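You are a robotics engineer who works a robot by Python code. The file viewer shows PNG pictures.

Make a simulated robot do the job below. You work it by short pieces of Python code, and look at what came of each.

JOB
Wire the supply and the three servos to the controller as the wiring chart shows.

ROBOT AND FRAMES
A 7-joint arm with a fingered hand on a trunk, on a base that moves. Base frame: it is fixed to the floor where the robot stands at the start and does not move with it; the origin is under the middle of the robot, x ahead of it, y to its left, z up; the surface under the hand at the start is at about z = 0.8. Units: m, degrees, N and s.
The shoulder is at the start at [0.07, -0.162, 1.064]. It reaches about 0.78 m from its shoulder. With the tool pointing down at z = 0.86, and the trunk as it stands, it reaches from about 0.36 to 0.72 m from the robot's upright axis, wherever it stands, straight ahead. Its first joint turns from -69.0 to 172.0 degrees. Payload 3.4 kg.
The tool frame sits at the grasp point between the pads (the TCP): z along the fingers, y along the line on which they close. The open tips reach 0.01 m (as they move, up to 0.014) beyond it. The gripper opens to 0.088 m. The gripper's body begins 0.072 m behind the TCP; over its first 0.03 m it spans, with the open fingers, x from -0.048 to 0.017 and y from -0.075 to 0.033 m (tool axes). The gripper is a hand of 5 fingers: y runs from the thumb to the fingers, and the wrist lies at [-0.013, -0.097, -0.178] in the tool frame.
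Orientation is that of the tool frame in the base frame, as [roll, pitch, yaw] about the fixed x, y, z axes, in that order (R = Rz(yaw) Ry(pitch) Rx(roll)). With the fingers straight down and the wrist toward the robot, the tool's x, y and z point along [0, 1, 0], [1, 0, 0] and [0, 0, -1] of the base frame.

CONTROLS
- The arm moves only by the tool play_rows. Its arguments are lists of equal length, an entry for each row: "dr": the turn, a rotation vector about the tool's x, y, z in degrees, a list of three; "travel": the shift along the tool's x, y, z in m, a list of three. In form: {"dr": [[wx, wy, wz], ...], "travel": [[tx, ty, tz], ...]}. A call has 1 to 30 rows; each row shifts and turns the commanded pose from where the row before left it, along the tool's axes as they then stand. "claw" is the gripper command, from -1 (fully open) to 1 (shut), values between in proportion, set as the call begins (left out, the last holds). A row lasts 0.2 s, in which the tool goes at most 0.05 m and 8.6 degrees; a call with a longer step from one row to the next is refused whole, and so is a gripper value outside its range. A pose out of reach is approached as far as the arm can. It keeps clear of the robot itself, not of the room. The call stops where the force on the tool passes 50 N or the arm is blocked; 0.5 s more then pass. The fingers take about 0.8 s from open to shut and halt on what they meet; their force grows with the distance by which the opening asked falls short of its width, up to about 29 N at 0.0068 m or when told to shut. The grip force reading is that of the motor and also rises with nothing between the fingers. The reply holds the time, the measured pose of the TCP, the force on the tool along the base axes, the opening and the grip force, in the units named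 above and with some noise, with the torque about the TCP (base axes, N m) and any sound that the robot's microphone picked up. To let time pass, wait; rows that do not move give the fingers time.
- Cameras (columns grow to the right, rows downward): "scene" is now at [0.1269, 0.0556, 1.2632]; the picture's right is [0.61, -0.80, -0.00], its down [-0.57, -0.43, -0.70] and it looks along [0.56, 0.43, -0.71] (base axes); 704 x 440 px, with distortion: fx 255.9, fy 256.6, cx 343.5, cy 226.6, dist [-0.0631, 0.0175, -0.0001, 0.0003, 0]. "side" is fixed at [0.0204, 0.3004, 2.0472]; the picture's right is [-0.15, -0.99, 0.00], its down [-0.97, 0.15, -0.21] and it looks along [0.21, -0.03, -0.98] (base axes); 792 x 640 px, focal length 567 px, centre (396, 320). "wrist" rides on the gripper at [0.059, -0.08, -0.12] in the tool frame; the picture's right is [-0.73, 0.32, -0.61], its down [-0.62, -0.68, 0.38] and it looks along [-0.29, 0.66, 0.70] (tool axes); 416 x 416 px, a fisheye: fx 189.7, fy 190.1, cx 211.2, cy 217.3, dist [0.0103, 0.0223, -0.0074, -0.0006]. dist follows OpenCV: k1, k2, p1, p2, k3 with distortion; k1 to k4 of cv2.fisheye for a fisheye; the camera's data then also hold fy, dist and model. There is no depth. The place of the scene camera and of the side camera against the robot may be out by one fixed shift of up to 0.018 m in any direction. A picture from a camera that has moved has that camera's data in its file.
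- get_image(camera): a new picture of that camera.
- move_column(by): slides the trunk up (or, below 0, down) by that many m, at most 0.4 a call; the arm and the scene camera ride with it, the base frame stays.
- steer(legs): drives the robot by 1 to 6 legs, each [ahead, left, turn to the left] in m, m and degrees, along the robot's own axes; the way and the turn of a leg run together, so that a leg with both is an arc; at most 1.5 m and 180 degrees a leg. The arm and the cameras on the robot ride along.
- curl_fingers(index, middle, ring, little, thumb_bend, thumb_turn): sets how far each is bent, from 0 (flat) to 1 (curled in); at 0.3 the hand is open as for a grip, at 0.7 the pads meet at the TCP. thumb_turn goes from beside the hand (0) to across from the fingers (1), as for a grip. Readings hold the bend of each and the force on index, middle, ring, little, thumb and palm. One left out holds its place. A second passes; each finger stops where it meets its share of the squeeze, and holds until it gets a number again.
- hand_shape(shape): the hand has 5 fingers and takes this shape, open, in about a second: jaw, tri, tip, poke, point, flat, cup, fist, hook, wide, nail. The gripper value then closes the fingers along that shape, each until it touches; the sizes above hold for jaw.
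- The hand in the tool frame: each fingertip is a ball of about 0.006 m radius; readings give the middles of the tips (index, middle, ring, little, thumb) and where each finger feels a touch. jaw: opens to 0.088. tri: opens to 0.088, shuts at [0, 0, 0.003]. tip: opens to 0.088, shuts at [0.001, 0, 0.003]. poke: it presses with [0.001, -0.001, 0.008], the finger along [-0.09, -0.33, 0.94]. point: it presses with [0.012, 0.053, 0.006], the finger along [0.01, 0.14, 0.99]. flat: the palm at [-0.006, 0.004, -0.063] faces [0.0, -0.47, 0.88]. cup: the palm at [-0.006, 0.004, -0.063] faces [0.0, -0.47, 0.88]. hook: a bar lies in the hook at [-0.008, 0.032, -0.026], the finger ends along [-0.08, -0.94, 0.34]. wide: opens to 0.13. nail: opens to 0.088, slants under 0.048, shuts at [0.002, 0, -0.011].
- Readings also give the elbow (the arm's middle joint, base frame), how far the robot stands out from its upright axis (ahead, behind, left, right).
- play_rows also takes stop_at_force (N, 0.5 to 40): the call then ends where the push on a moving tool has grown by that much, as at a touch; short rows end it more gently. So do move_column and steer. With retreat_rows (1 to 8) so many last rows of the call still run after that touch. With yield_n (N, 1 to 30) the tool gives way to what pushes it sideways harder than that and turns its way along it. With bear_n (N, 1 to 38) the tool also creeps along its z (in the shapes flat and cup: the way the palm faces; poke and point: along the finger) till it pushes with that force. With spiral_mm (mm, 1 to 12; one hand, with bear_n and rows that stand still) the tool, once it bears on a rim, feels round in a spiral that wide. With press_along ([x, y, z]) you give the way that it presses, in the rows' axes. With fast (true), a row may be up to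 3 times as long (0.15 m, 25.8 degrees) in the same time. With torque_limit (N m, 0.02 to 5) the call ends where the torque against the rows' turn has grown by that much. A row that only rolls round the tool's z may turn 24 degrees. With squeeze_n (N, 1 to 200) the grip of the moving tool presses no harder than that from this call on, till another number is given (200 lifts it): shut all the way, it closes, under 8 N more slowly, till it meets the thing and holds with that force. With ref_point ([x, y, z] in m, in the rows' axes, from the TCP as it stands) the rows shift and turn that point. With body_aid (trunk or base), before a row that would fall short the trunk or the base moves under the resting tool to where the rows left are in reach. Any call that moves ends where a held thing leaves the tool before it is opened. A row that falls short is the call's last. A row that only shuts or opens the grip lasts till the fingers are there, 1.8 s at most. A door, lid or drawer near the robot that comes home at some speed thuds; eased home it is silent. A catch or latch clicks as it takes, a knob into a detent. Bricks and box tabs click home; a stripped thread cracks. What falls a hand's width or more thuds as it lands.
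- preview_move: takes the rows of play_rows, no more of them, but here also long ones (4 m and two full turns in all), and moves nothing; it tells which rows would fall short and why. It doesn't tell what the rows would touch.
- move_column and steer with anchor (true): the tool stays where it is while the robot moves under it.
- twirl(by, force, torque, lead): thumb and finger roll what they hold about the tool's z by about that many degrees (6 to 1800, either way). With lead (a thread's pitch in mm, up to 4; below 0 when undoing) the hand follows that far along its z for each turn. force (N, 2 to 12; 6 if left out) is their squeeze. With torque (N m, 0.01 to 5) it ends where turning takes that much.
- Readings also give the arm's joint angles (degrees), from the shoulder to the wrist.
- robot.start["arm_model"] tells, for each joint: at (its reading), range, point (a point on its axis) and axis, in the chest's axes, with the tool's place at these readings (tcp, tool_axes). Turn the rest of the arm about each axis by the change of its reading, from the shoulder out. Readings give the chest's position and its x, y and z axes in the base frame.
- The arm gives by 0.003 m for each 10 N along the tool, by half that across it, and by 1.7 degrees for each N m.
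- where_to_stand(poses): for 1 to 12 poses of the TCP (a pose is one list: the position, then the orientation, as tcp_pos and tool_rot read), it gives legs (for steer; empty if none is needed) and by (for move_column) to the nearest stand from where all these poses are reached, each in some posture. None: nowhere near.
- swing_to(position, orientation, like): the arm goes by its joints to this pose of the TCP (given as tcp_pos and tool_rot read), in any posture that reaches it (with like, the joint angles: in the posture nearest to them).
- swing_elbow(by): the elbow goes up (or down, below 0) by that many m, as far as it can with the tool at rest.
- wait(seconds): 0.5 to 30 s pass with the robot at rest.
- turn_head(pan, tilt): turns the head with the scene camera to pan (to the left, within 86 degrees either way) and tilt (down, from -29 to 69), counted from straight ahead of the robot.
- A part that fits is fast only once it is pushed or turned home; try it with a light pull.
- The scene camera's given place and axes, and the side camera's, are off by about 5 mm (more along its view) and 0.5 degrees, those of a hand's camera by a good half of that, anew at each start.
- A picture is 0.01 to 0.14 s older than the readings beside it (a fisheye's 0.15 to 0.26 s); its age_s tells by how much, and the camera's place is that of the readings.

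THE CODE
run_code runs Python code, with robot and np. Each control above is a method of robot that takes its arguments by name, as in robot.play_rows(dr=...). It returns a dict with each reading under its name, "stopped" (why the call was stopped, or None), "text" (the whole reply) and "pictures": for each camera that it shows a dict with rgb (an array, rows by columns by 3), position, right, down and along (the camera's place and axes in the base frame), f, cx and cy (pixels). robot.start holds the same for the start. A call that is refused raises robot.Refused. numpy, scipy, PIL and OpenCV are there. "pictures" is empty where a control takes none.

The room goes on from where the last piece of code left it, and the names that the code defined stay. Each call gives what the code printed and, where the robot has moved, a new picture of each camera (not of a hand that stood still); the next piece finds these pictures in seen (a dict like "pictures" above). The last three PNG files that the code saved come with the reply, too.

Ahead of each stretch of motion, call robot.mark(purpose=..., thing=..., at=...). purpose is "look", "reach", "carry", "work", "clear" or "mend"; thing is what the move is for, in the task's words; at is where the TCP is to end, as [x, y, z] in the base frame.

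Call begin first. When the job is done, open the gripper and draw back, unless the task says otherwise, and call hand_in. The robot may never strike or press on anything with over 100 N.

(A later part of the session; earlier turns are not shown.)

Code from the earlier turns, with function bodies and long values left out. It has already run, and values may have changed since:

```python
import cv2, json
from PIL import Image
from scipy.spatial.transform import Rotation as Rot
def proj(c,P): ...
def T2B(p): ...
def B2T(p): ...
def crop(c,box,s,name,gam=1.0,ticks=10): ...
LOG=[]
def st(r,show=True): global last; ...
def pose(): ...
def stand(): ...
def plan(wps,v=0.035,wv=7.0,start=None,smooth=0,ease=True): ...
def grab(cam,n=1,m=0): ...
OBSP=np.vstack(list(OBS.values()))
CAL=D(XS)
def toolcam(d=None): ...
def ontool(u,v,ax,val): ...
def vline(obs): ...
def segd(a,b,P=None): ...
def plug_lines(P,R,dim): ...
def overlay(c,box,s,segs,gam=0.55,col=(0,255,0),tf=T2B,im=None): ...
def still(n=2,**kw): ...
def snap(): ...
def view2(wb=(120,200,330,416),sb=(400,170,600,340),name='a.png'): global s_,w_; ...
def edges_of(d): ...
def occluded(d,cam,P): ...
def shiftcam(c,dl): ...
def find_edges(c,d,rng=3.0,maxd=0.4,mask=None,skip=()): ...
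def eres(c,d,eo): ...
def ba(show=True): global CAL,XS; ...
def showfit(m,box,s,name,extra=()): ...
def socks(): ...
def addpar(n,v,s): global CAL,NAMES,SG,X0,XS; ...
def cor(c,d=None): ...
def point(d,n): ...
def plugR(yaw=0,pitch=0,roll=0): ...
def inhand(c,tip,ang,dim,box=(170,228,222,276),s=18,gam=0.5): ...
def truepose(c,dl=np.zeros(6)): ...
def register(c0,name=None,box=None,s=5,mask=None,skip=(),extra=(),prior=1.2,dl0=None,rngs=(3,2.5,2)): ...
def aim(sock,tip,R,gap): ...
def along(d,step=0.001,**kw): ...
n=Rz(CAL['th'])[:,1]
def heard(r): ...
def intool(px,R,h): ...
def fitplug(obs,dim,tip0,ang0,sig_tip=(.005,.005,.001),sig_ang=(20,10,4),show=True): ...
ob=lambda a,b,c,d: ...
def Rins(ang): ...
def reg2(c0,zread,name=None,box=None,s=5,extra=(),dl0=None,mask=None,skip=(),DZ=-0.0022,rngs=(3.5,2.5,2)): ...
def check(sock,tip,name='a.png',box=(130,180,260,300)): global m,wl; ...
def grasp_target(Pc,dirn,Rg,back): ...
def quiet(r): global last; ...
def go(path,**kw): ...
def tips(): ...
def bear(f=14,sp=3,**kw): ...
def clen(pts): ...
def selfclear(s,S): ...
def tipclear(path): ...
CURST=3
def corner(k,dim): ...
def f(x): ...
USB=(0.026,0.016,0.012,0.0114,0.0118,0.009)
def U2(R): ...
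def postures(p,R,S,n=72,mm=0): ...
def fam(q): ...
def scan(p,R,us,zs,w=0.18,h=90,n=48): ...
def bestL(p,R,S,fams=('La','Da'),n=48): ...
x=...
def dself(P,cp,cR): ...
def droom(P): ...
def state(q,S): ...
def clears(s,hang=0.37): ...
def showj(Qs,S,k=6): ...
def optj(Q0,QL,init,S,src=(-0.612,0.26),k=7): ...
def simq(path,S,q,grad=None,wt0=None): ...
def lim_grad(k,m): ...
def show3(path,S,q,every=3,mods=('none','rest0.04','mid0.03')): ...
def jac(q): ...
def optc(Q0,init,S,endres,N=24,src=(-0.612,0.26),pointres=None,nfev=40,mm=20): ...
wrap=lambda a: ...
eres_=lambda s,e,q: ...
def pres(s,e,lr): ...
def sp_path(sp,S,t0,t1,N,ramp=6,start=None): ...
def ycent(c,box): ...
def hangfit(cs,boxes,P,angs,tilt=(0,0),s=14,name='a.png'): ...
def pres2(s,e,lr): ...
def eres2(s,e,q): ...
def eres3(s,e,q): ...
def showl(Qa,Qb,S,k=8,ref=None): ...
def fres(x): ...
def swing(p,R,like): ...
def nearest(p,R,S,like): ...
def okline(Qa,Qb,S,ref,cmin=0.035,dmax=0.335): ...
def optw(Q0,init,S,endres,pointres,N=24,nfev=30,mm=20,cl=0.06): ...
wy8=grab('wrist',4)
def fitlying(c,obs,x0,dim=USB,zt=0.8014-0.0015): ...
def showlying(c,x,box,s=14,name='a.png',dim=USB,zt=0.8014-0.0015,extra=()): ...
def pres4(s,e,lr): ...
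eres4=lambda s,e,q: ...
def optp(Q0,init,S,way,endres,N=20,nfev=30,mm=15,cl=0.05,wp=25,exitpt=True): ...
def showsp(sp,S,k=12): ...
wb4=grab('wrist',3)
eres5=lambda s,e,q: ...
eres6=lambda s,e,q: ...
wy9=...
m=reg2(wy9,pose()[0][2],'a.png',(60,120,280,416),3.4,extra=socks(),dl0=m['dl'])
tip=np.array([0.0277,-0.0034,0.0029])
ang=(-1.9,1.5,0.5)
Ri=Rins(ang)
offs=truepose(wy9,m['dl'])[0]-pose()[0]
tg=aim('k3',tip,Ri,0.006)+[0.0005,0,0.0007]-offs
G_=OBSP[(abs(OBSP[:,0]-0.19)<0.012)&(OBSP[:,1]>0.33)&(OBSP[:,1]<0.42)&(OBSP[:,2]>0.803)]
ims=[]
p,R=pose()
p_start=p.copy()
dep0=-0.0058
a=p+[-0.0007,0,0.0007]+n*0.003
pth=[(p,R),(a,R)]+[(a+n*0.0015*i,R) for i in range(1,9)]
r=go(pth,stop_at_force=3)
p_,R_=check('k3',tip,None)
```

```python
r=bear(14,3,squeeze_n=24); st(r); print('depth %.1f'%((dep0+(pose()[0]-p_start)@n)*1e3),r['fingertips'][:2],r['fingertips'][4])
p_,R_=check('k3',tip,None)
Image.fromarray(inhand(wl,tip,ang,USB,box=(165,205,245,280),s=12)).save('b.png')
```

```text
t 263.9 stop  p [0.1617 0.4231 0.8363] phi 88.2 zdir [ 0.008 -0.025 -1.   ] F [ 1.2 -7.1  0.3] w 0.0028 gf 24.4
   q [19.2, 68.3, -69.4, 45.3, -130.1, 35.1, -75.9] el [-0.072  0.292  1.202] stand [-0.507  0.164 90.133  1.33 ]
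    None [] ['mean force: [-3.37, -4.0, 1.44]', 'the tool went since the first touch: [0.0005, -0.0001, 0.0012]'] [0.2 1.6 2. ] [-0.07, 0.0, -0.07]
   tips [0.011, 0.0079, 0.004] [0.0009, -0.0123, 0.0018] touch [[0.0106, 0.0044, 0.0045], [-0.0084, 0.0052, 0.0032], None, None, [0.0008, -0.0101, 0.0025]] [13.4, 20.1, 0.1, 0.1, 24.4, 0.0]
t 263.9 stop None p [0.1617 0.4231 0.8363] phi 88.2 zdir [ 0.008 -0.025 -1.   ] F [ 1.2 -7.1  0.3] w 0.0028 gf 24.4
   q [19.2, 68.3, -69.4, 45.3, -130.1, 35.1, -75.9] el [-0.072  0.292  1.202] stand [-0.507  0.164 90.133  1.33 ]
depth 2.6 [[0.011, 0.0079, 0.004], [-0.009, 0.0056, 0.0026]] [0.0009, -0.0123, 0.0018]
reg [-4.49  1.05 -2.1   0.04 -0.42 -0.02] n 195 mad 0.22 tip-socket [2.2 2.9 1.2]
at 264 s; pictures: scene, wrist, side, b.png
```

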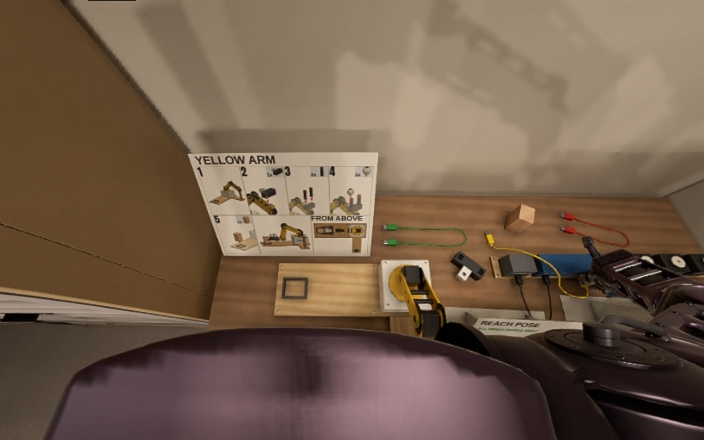

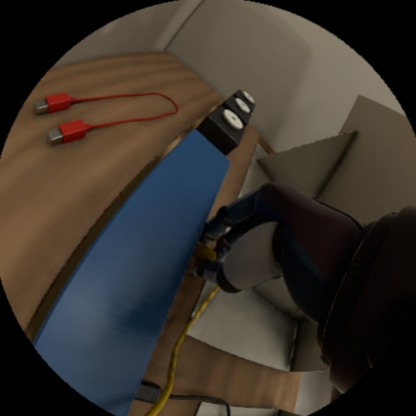

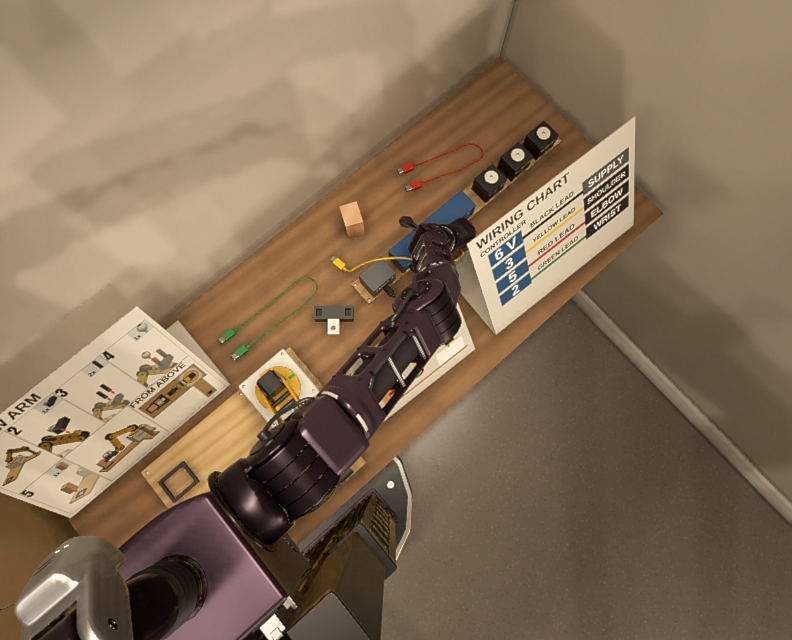

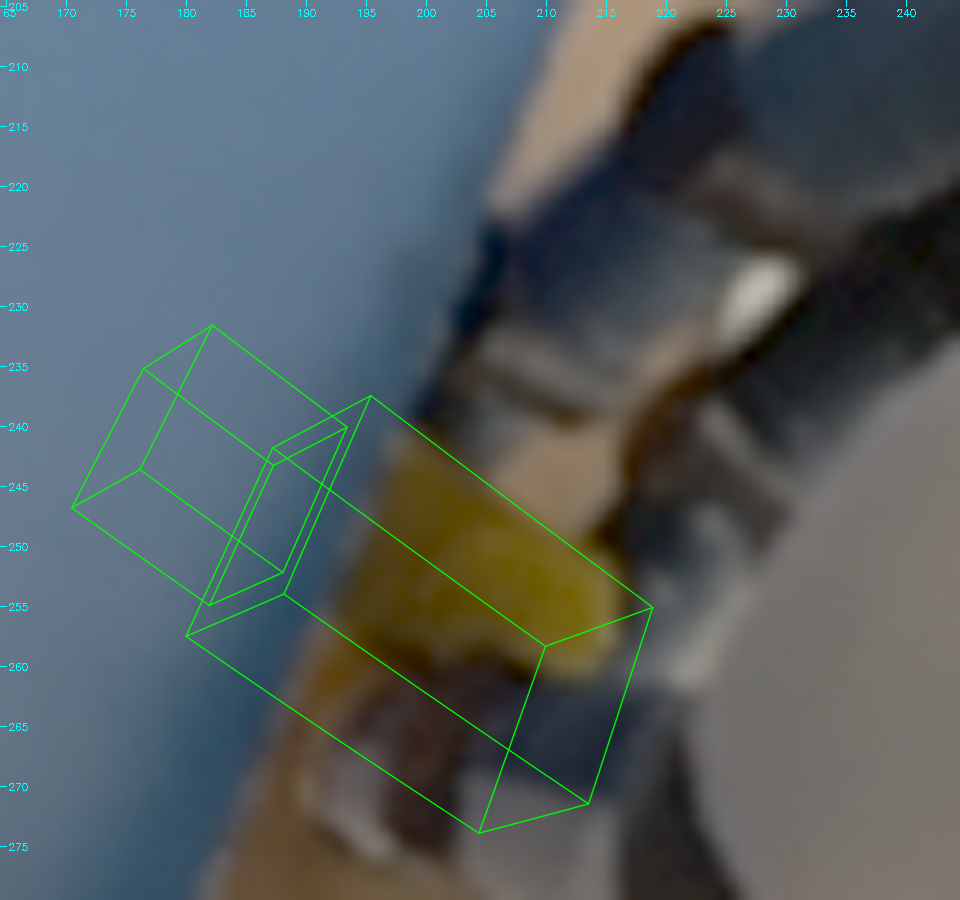

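```python
wl=grab('wrist',6); wl['st']=CURST
sc=grab('scene',4); sd_=grab('side',4)
Image.fromarray(cv2.resize(wl['rgb'],None,fx=2,fy=2,interpolation=cv2.INTER_CUBIC)).save('a.png')
crop(wl,(140,190,260,300),10,'b.png',gam=0.6)
Image.fromarray(cv2.resize(sc['rgb'],None,fx=2,fy=2,interpolation=cv2.INTER_CUBIC)).save('c.png')
print(last['fingertips'], last.keys())
print(CAL)
```

```text
[[0.011, 0.0079, 0.004], [-0.009, 0.0056, 0.0026], [-0.0212, -0.0045, -0.055], [-0.0307, -0.0041, -0.059], [0.0009, -0.0123, 0.0018]] dict_keys(['stopped', 'text', 'clock', 'tcp_pos', 'tool_rot', 'wrist_force', 'mean force', 'wrist_torque', 'width', 'finger_force', 'shape', 'bend', 'finger forces', 'fingertips', 'touch', 'joint angles', 'elbow', "joints allow a turn about the tool's z of", 'the tool went since the first touch', 'trunk travel left (down, up)', 'robot x, y, heading', 'stands out', 'chest position', 'chest axes', 'head pan, tilt', 'stops so far', 'pictures'])
{'th': np.float64(0.5157126938062744), 'w0': np.float64(0.4498378132480955), 'hb': np.float64(0.8109777599901751), 's0': np.float64(-0.059773397341576176), 's1': np.float64(0.005240839451468619), 'ds': np.float64(0.04829298594138506), 'hs': np.float64(0.8639432785821333), 'c0': np.float64(0.02661633531894494), 'c1': np.float64(0.24770904731044172), 'dc': np.float64(0.04862585010305677), 'hc': np.float64(0.8610511524866523), 'v0': np.float64(0.3154201501574497), 'vp': np.float64(0.08222160167055069), 'vw': np.float64(0.057217833988357884), 'dv': np.float64(0.04890327291803355), 'hv': np.float64(0.8620489043899343), 'zs': np.float64(0.8296766286846047), 'k6': np.float64(0.047409960654766825), 'k1': np.float64(0.08937857574916591), 'kp': np.float64(0.033387462179536094), 'hh': np.float64(0.8709513646955436), 'bh': np.float64(0.024338465096988948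), 'w_p0': np.float64(-0.0007995542684823004), 'w_p1': np.float64(-0.0024067224043423773), 'w_p2': np.float64(0.0017375902520508537), 'w_r0': np.float64(0.1344249112857813), 'w_r1': np.float64(0.212963083783686), 'w_r2': np.float64(0.3529197296805867), 'sc_p0': np.float64(0.000412156922851908), 'sc_p1': np.float64(0.0022736929584184786), 'sc_p2': np.float64(0.00013652011301564746), 'sc_r0': np.float64(-0.21859043701063652), 'sc_r1': np.float64(0.11894971791867884), 'sc_r2': np.float64(-0.5975708615338825), 'sd_p0': np.float64(0.0006997049204820418), 'sd_p1': np.float64(-0.0010357940781282884), 'sd_p2': np.float64(-0.003310226776900812), 'sd_r0': np.float64(-0.22088737961808544), 'sd_r1': np.float64(0.2963454722888859), 'sd_r2': np.float64(-0.05035235568701582), 'sh0': np.float64(0.008498983920023892), 'sh1': np.float64(-0.005431834129787338), 'sh2': np.float64(0.0023851342962540696), 'st0_u': np.float64(-0.0009175676859948261), 'st0_w': np.float64(-0.002024426438739756), 'st0_h': np.float64(-0.12332481185681528), 'st2_u': np.float64(-0.0048865134438723055), 'st2_w': np.float64(0.0015221757471449012), 'st2_h': np.float64(-0.09575619805119766), 'b1u': np.float64(0.4276139828851782), 'b1w': np.float64(0.6547762255066394), 'b2u': np.float64(0.4462848721072569), 'b2w': np.float64(0.6032440403885752), 'zt': np.float64(0.801391807471416), 'fs': np.float64(0.0003922548240017986)}
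at 264 s; pictures: a.png, b.png, c.png
```

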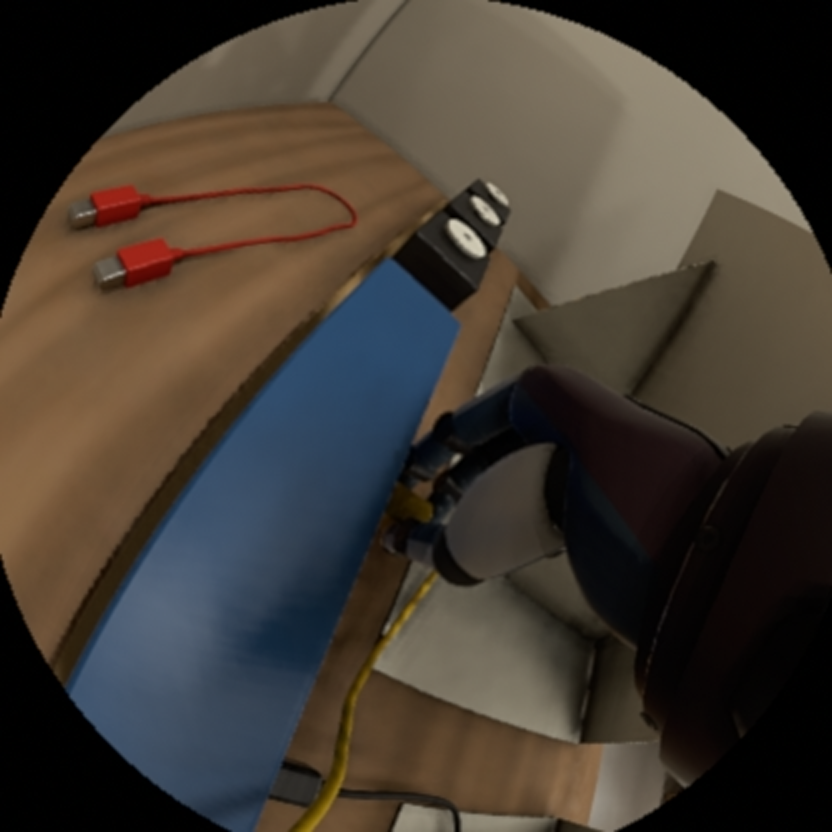

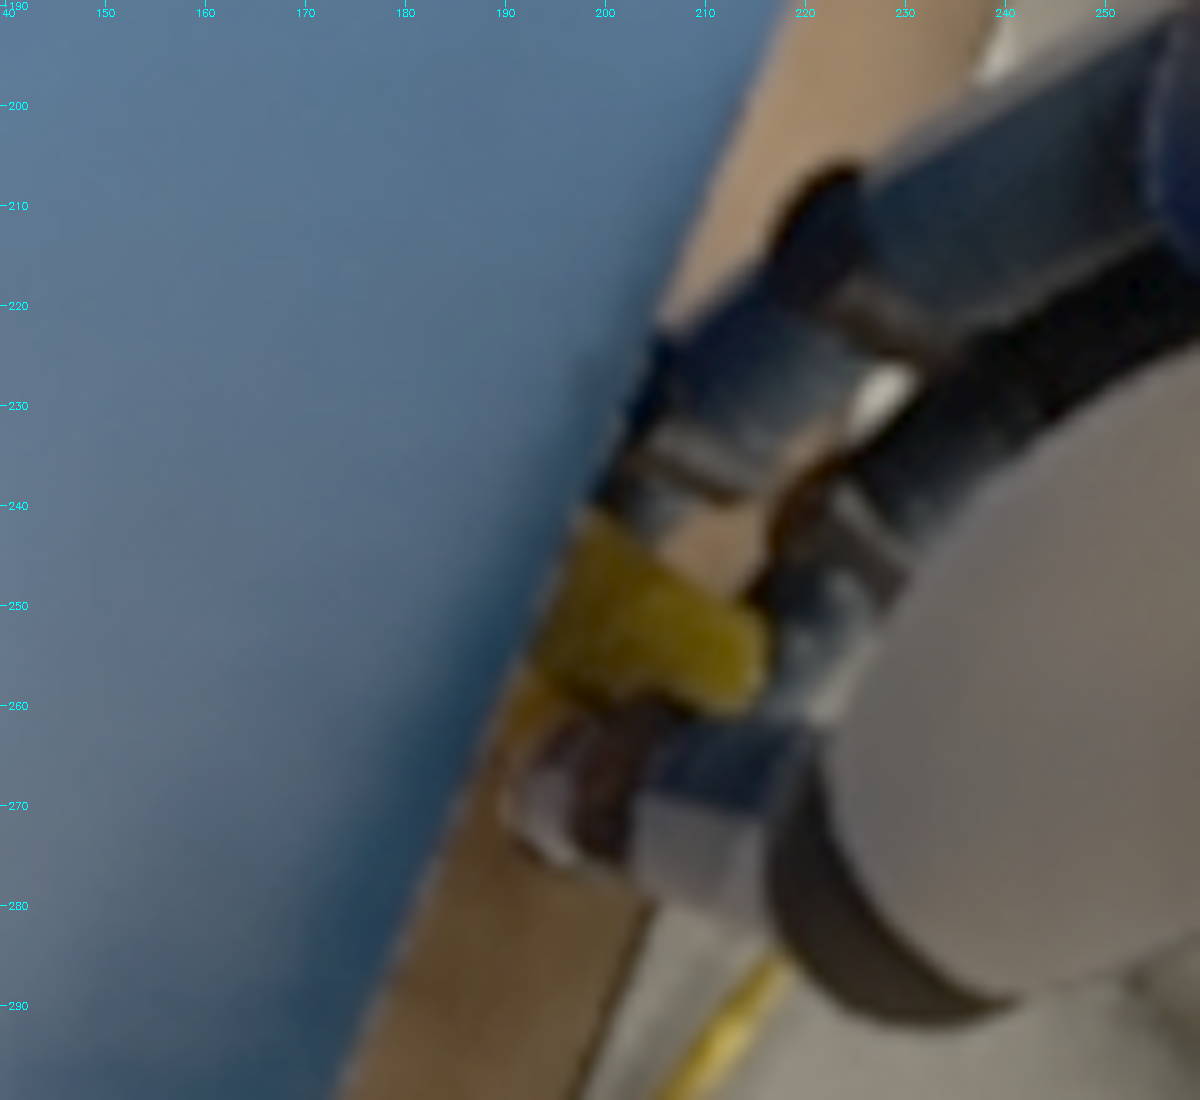

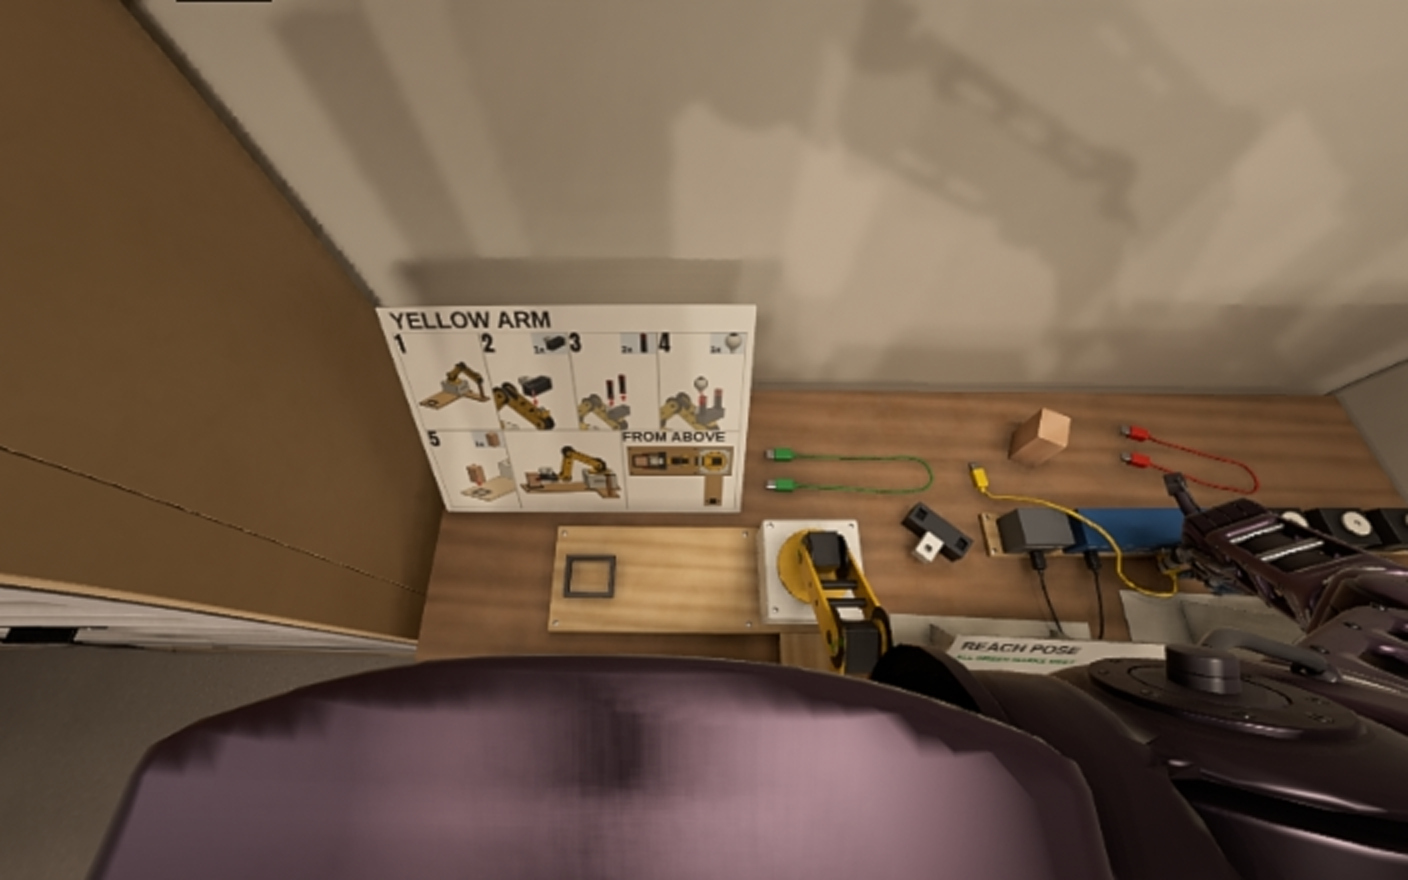

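```python
im=inhand(wl,tip,ang,USB,box=(170,225,230,285),s=18,gam=0.45)
Image.fromarray(im).save('a.png')
crop(wl,(180,230,230,275),22,'b.png',gam=0.45,ticks=5)
p=pose()[0]
q=proj(sc,T2B(p)); print(q)
x,y=int(q[0]),int(q[1])
crop(sc,(x-40,y-30,x+40,y+30),14,'c.png',gam=0.5)
print(last['touch'],last['bend'],last['finger forces'],last['wrist_force'],last['wrist_torque'])
```

```text
[[590.8701 279.7607]]
Traceback (most recent call last):
  File "code156", line 6, in <module>
    x,y=int(q[0]),int(q[1])
        ~~~^^^^^^
TypeError: only length-1 arrays can be converted to Python scalars
at 264 s; pictures: a.png, b.png
```

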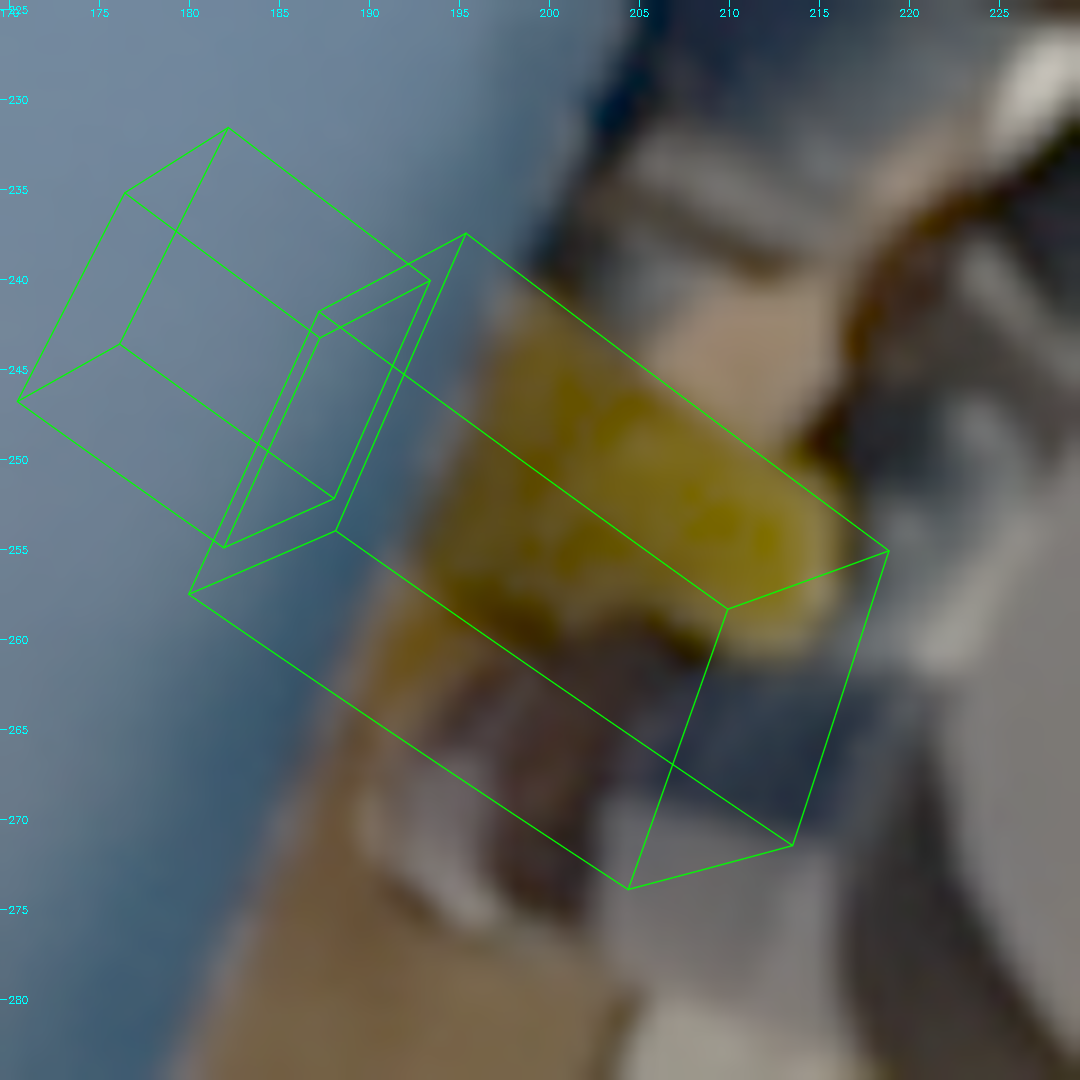

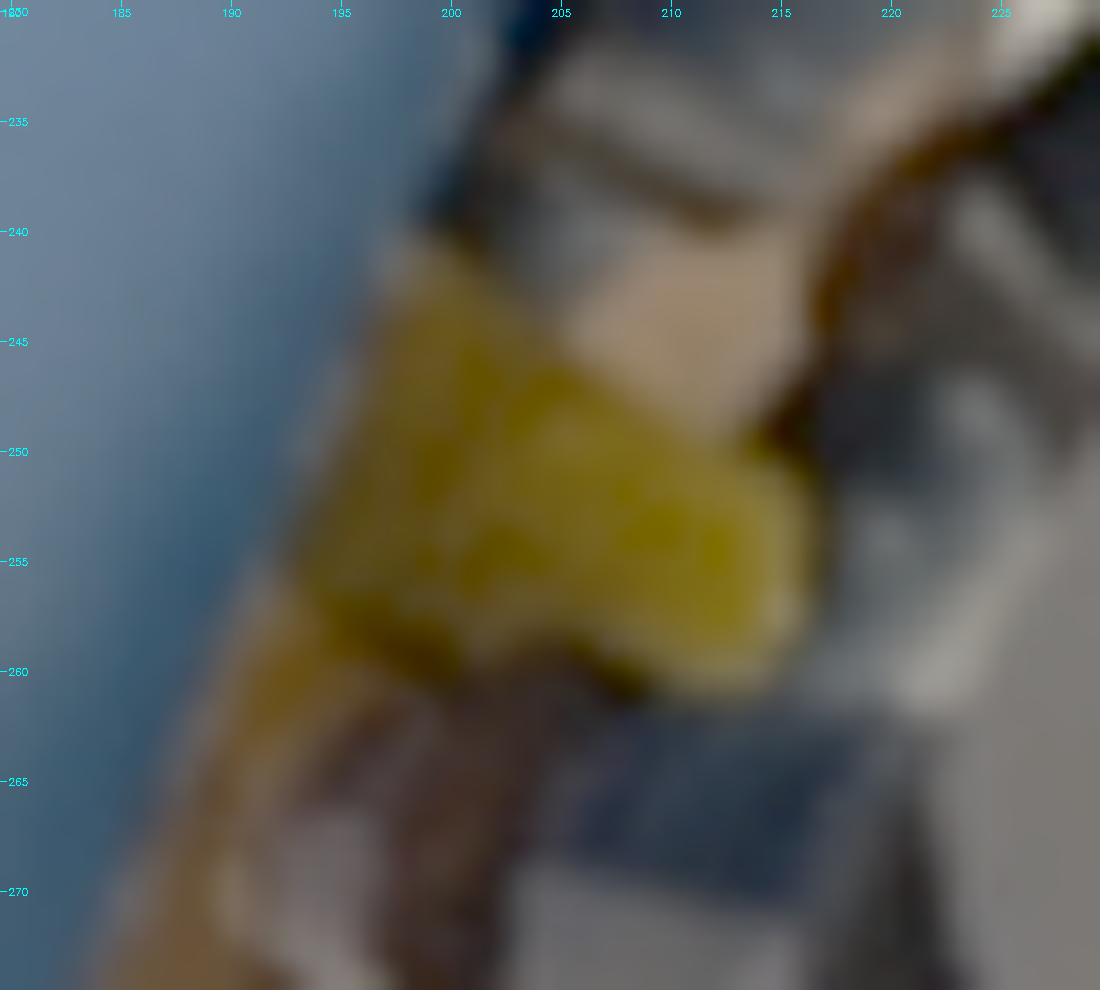

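```python
L=[(k,v) for k,v in globals().items() if isinstance(v,dict) and 'rgb' in v]
for k,v in L:
    print(k,v['rgb'].shape,B2T(np.array(v['position'])).round(3) if 'position' in v else None)
q=proj(sc,T2B(pose()[0]))[0]
x,y=int(q[0]),int(q[1])
crop(sc,(x-40,y-30,x+40,y+30),14,'c.png',gam=0.5)
for r in LOG[-8:]:
    print(r['clock'],B2T(r['tcp_pos']),B2T(r['wrist_force']).round(1),r['wrist_torque'],r['fingertips'][0],r['fingertips'][1],r['fingertips'][4],r['finger forces'])
print(LOG[-1]['text'])
```

```text
sd (640, 792, 3) [-0.243  0.178  2.047]
sc (440, 704, 3) [-0.506  0.282  1.5  ]
sc0 (440, 704, 3) [0.021 0.137 1.263]
sd0 (640, 792, 3) [-0.243  0.178  2.047]
wr0 (416, 416, 3) [0.408 0.189 1.088]
sc1 (440, 704, 3) [0.022 0.137 1.52 ]
wr1 (416, 416, 3) [0.409 0.189 1.348]
wr2 (416, 416, 3) [0.408 0.188 1.348]
sd2 (640, 792, 3) [-0.243  0.178  2.047]
wr3 (416, 416, 3) [0.348 0.399 1.241]
sc3 (440, 704, 3) [0.003 0.297 1.49 ]
c (416, 416, 3) [0.04  0.522 1.142]
wr4 (416, 416, 3) [0.345 0.374 1.   ]
sc4 (440, 704, 3) [0.003 0.297 1.49 ]
wr5 (416, 416, 3) [0.461 0.688 0.973]
sc5 (440, 704, 3) [0.003 0.298 1.488]
wr6 (416, 416, 3) [0.458 0.689 0.939]
wr7 (416, 416, 3) [0.458 0.689 0.939]
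wr8 (416, 416, 3) [0.36  0.589 1.27 ]
sc8 (440, 704, 3) [0.003 0.297 1.602]
w_ (416, 416, 3) [-0.065  0.455  1.339]
s_ (440, 704, 3) [-0.506  0.285  1.614]
wr9 (416, 416, 3) [-0.041  0.458  1.05 ]
cc (416, 416, 3) [0.043 0.523 1.141]
wr10 (416, 416, 3) [-0.019  0.475  0.96 ]
wr11 (416, 416, 3) [-0.02   0.48   0.962]
wr12 (416, 416, 3) [-0.018  0.488  0.963]
wr13 (416, 416, 3) [-0.019  0.492  0.961]
wr14 (416, 416, 3) [-0.019  0.493  0.962]
wr15 (416, 416, 3) [-0.019  0.489  0.962]
wr16 (416, 416, 3) [-0.02   0.488  0.963]
wr17 (416, 416, 3) [-0.099  0.462  0.944]
wr18 (416, 416, 3) [-0.105  0.463  0.923]
wr19 (416, 416, 3) [-0.104  0.461  0.923]
wr20 (416, 416, 3) [-0.104  0.461  0.923]
wr21 (416, 416, 3) [-0.103  0.472  0.95 ]
wr22 (416, 416, 3) [-0.111  0.482  0.948]
wr23 (416, 416, 3) [-0.107  0.492  0.95 ]
wr24 (416, 416, 3) [-0.109  0.494  0.946]
wr25 (416, 416, 3) [-0.11   0.468  0.948]
wr26 (416, 416, 3) [-0.11   0.468  0.948]
wl (416, 416, 3) [0.085 0.487 0.953]
sd_ (640, 792, 3) [-0.243  0.178  2.047]
wr27 (416, 416, 3) [-0.144  0.462  1.005]
wr28 (416, 416, 3) [-0.108  0.467  0.945]
wr29 (416, 416, 3) [-0.109  0.467  0.93 ]
wr30 (416, 416, 3) [-0.102  0.463  0.957]
wY0 (416, 416, 3) [-0.203  0.458  1.12 ]
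wy1 (416, 416, 3) [-0.555  0.292  0.954]
cY (416, 416, 3) [-0.553  0.29   0.951]
wy2 (416, 416, 3) [-0.547  0.291  0.93 ]
sdA (640, 792, 3) [-0.243  0.178  2.047]
scA (440, 704, 3) [-0.51   0.285  1.516]
wy3 (416, 416, 3) [-0.548  0.291  0.929]
wy4 (416, 416, 3) [-0.548  0.292  1.03 ]
wy5 (416, 416, 3) [-0.485  0.388  1.252]
w1 (416, 416, 3) [-0.485  0.388  1.252]
w2 (416, 416, 3) [-0.485  0.388  1.252]
wy6 (416, 416, 3) [-0.065  0.455  1.339]
s6 (440, 704, 3) [-0.506  0.285  1.614]
d6 (640, 792, 3) [-0.243  0.178  2.047]
d_ (640, 792, 3) [-0.243  0.178  2.047]
wy7 (416, 416, 3) [0.016 0.305 1.208]
s7 (440, 704, 3) [-0.506  0.284  1.614]
d7 (640, 792, 3) [-0.243  0.178  2.047]
wy8 (416, 416, 3) [0.04  0.522 1.142]
d8 (640, 792, 3) [-0.243  0.178  2.047]
s8 (440, 704, 3) [-0.506  0.284  1.5  ]
wy9 (416, 416, 3) [0.03  0.514 1.049]
wm (416, 416, 3) [0.041 0.522 1.028]
dm (640, 792, 3) [-0.243  0.178  2.047]
sm (440, 704, 3) [-0.506  0.284  1.501]
cw (416, 416, 3) [-0.129  0.542  0.996]
wt0 (416, 416, 3) [0.041 0.522 1.028]
wb1 (416, 416, 3) [-0.127  0.539  0.999]
wb2 (416, 416, 3) [-0.126  0.568  0.93 ]
wb3 (416, 416, 3) [-0.125  0.568  0.929]
wb4 (416, 416, 3) [0.139 0.447 1.3  ]
240.0 [0.1108 0.457  0.9279] [-0.7 -1.  -0.8] [0.0, -0.03, 0.0] [0.0085, 0.0076, 0.0038] [-0.0078, 0.0085, 0.0028] [0.0013, -0.0151, 0.0017] [6.7, 5.0, 0.0, 0.0, 11.8, 0.1]
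242.3 [0.1517 0.4154 0.887 ] [ 0.1 -0.1 -0.9] [-0.02, -0.02, 0.02] [0.0078, 0.0088, 0.0026] [-0.0064, 0.01, 0.0043] [-0.0003, -0.0136, 0.0022] [6.1, 5.4, 0.0, 0.0, 11.7, 0.1]
244.9 [0.1621 0.4147 0.8349] [ 0.2 -0.6  0.1] [-0.02, -0.01, 0.02] [0.0087, 0.0087, 0.0047] [-0.0063, 0.0085, 0.0029] [0.0012, -0.0141, 0.002] [6.8, 4.6, 0.1, 0.1, 11.4, 0.0]
244.9 [0.1621 0.4147 0.8349] [ 0.2 -0.6  0.1] [-0.02, -0.01, 0.02] [0.0087, 0.0087, 0.0047] [-0.0063, 0.0085, 0.0029] [0.0012, -0.0141, 0.002] [6.8, 4.6, 0.1, 0.1, 11.4, 0.0]
246.7 [0.1615 0.4215 0.8343] [-0.3 -2.5  1.3] [0.02, -0.04, -0.03] [0.0085, 0.0079, 0.003] [-0.0063, 0.0085, 0.0029] [0.0002, -0.0139, 0.0027] [6.8, 4.2, 0.0, 0.0, 10.7, 0.0]
246.7 [0.1615 0.4215 0.8343] [-0.3 -2.5  1.3] [0.02, -0.04, -0.03] [0.0085, 0.0079, 0.003] [-0.0063, 0.0085, 0.0029] [0.0002, -0.0139, 0.0027] [6.8, 4.2, 0.0, 0.0, 10.7, 0.0]
263.9 [0.1617 0.4231 0.8363] [ 1.2 -7.1  0.3] [-0.07, 0.0, -0.07] [0.011, 0.0079, 0.004] [-0.009, 0.0056, 0.0026] [0.0009, -0.0123, 0.0018] [13.4, 20.1, 0.1, 0.1, 24.4, 0.0]
263.9 [0.1617 0.4231 0.8363] [ 1.2 -7.1  0.3] [-0.07, 0.0, -0.07] [0.011, 0.0079, 0.004] [-0.009, 0.0056, 0.0026] [0.0009, -0.0123, 0.0018] [13.4, 20.1, 0.1, 0.1, 24.4, 0.0]
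clock: 263.9
tcp_pos: [0.444, 0.0894, 0.8363]
tool_rot: [179.5, 1.4, 30.5]
wrist_force: [-5.4, -4.8, 0.3]
mean force: [-3.37, -4.0, 1.44]
wrist_torque: [-0.07, 0.0, -0.07]
width: 0.0028
finger_force: 24.4
shape: tri
bend: [0.65, 0.7, 1.0, 1.0, 0.64, 1.0]
finger forces: [13.4, 20.1, 0.1, 0.1, 24.4, 0.0]
fingertips: [[0.011, 0.0079, 0.004], [-0.009, 0.0056, 0.0026], [-0.0212, -0.0045, -0.055], [-0.0307, -0.0041, -0.059], [0.0009, -0.0123, 0.0018]]
touch: [[0.0106, 0.0044, 0.0045], [-0.0084, 0.0052, 0.0032], -, -, [0.0008, -0.0101, 0.0025]]
joint angles: [19.2, 68.3, -69.4, 45.3, -130.1, 35.1, -75.9]
elbow: [0.2088, 0.2167, 1.2024]
joints allow a turn about the tool's z of: [20.0, -60.0]
the tool went since the first touch: [0.0005, -0.0001, 0.0012]
trunk travel left (down, up): [-0.817, 0.123]
robot x, y, heading: [-0.13, 0.5186, 32.6]
stands out: [0.341, 0.261, 0.261, 0.713]
chest position: [-0.1322, 0.5161, 1.3301]
chest axes: [[0.844, 0.5363, 0.0015], [-0.5363, 0.844, 0.0029], [0.0003, -0.0032, 1.0]]
head pan, tilt: [0.0, 65.9]
stops so far: 1
at 264 s; pictures: c.png
```

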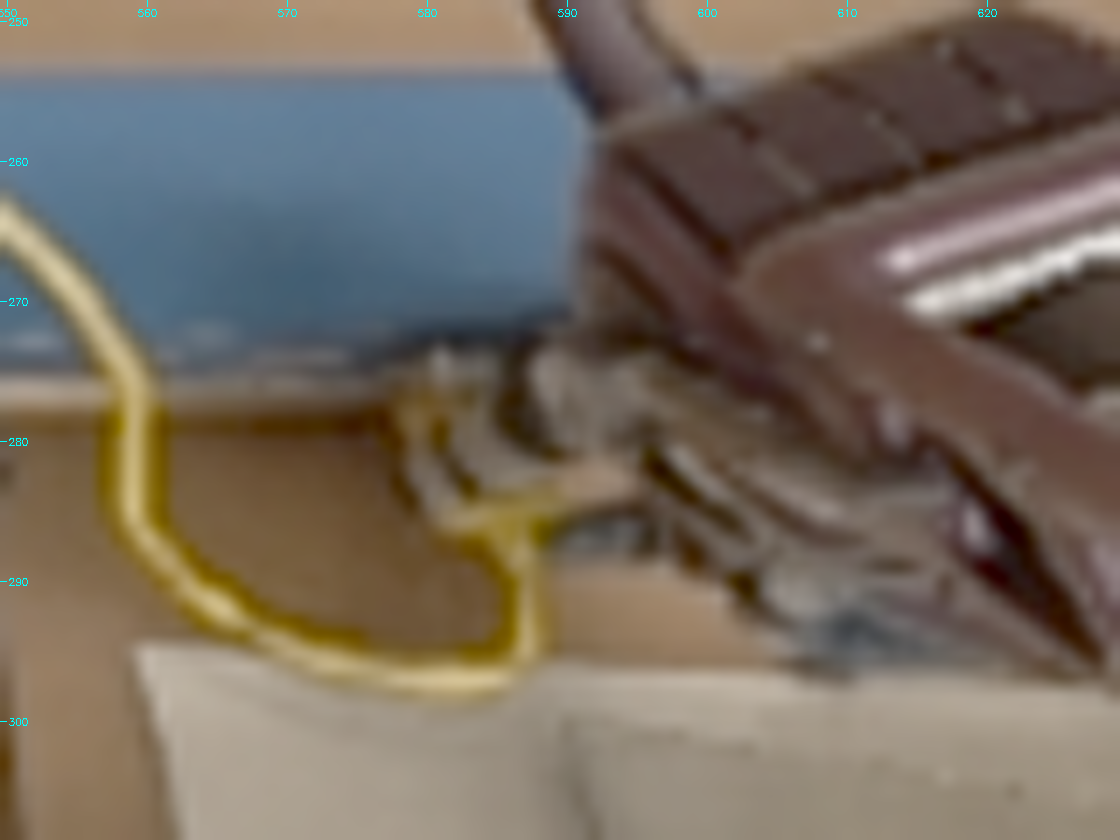

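```python
a=inhand(wb4,tip,ang,USB,box=(168,225,228,285),s=15,gam=0.5)
b=inhand(wl,tip,ang,USB,box=(168,225,228,285),s=15,gam=0.5)
Image.fromarray(np.hstack([a,b])).save('a.png')
a=crop(wb4,(168,225,228,285),15,None,gam=0.5,ticks=5); b=crop(wl,(168,225,228,285),15,None,gam=0.5,ticks=5)
Image.fromarray(np.hstack([a,b])).save('b.png')
def lum(c,box,s,lo,hi):
    x0,y0,x1,y1=box; g=cv2.cvtColor(c['rgb'],cv2.COLOR_RGB2GRAY)[y0:y1,x0:x1].astype(np.float32)
    g=cv2.resize(g,None,fx=s,fy=s,interpolation=cv2.INTER_CUBIC); return (255*np.clip((g-lo)/(hi-lo),0,1)**0.7).astype(np.uint8)
Image.fromarray(np.hstack([lum(wb4,(168,225,228,285),15,5,190),lum(wl,(168,225,228,285),15,5,110)])).save('c.png')
```

```text
at 264 s; pictures: a.png, b.png, c.png
```

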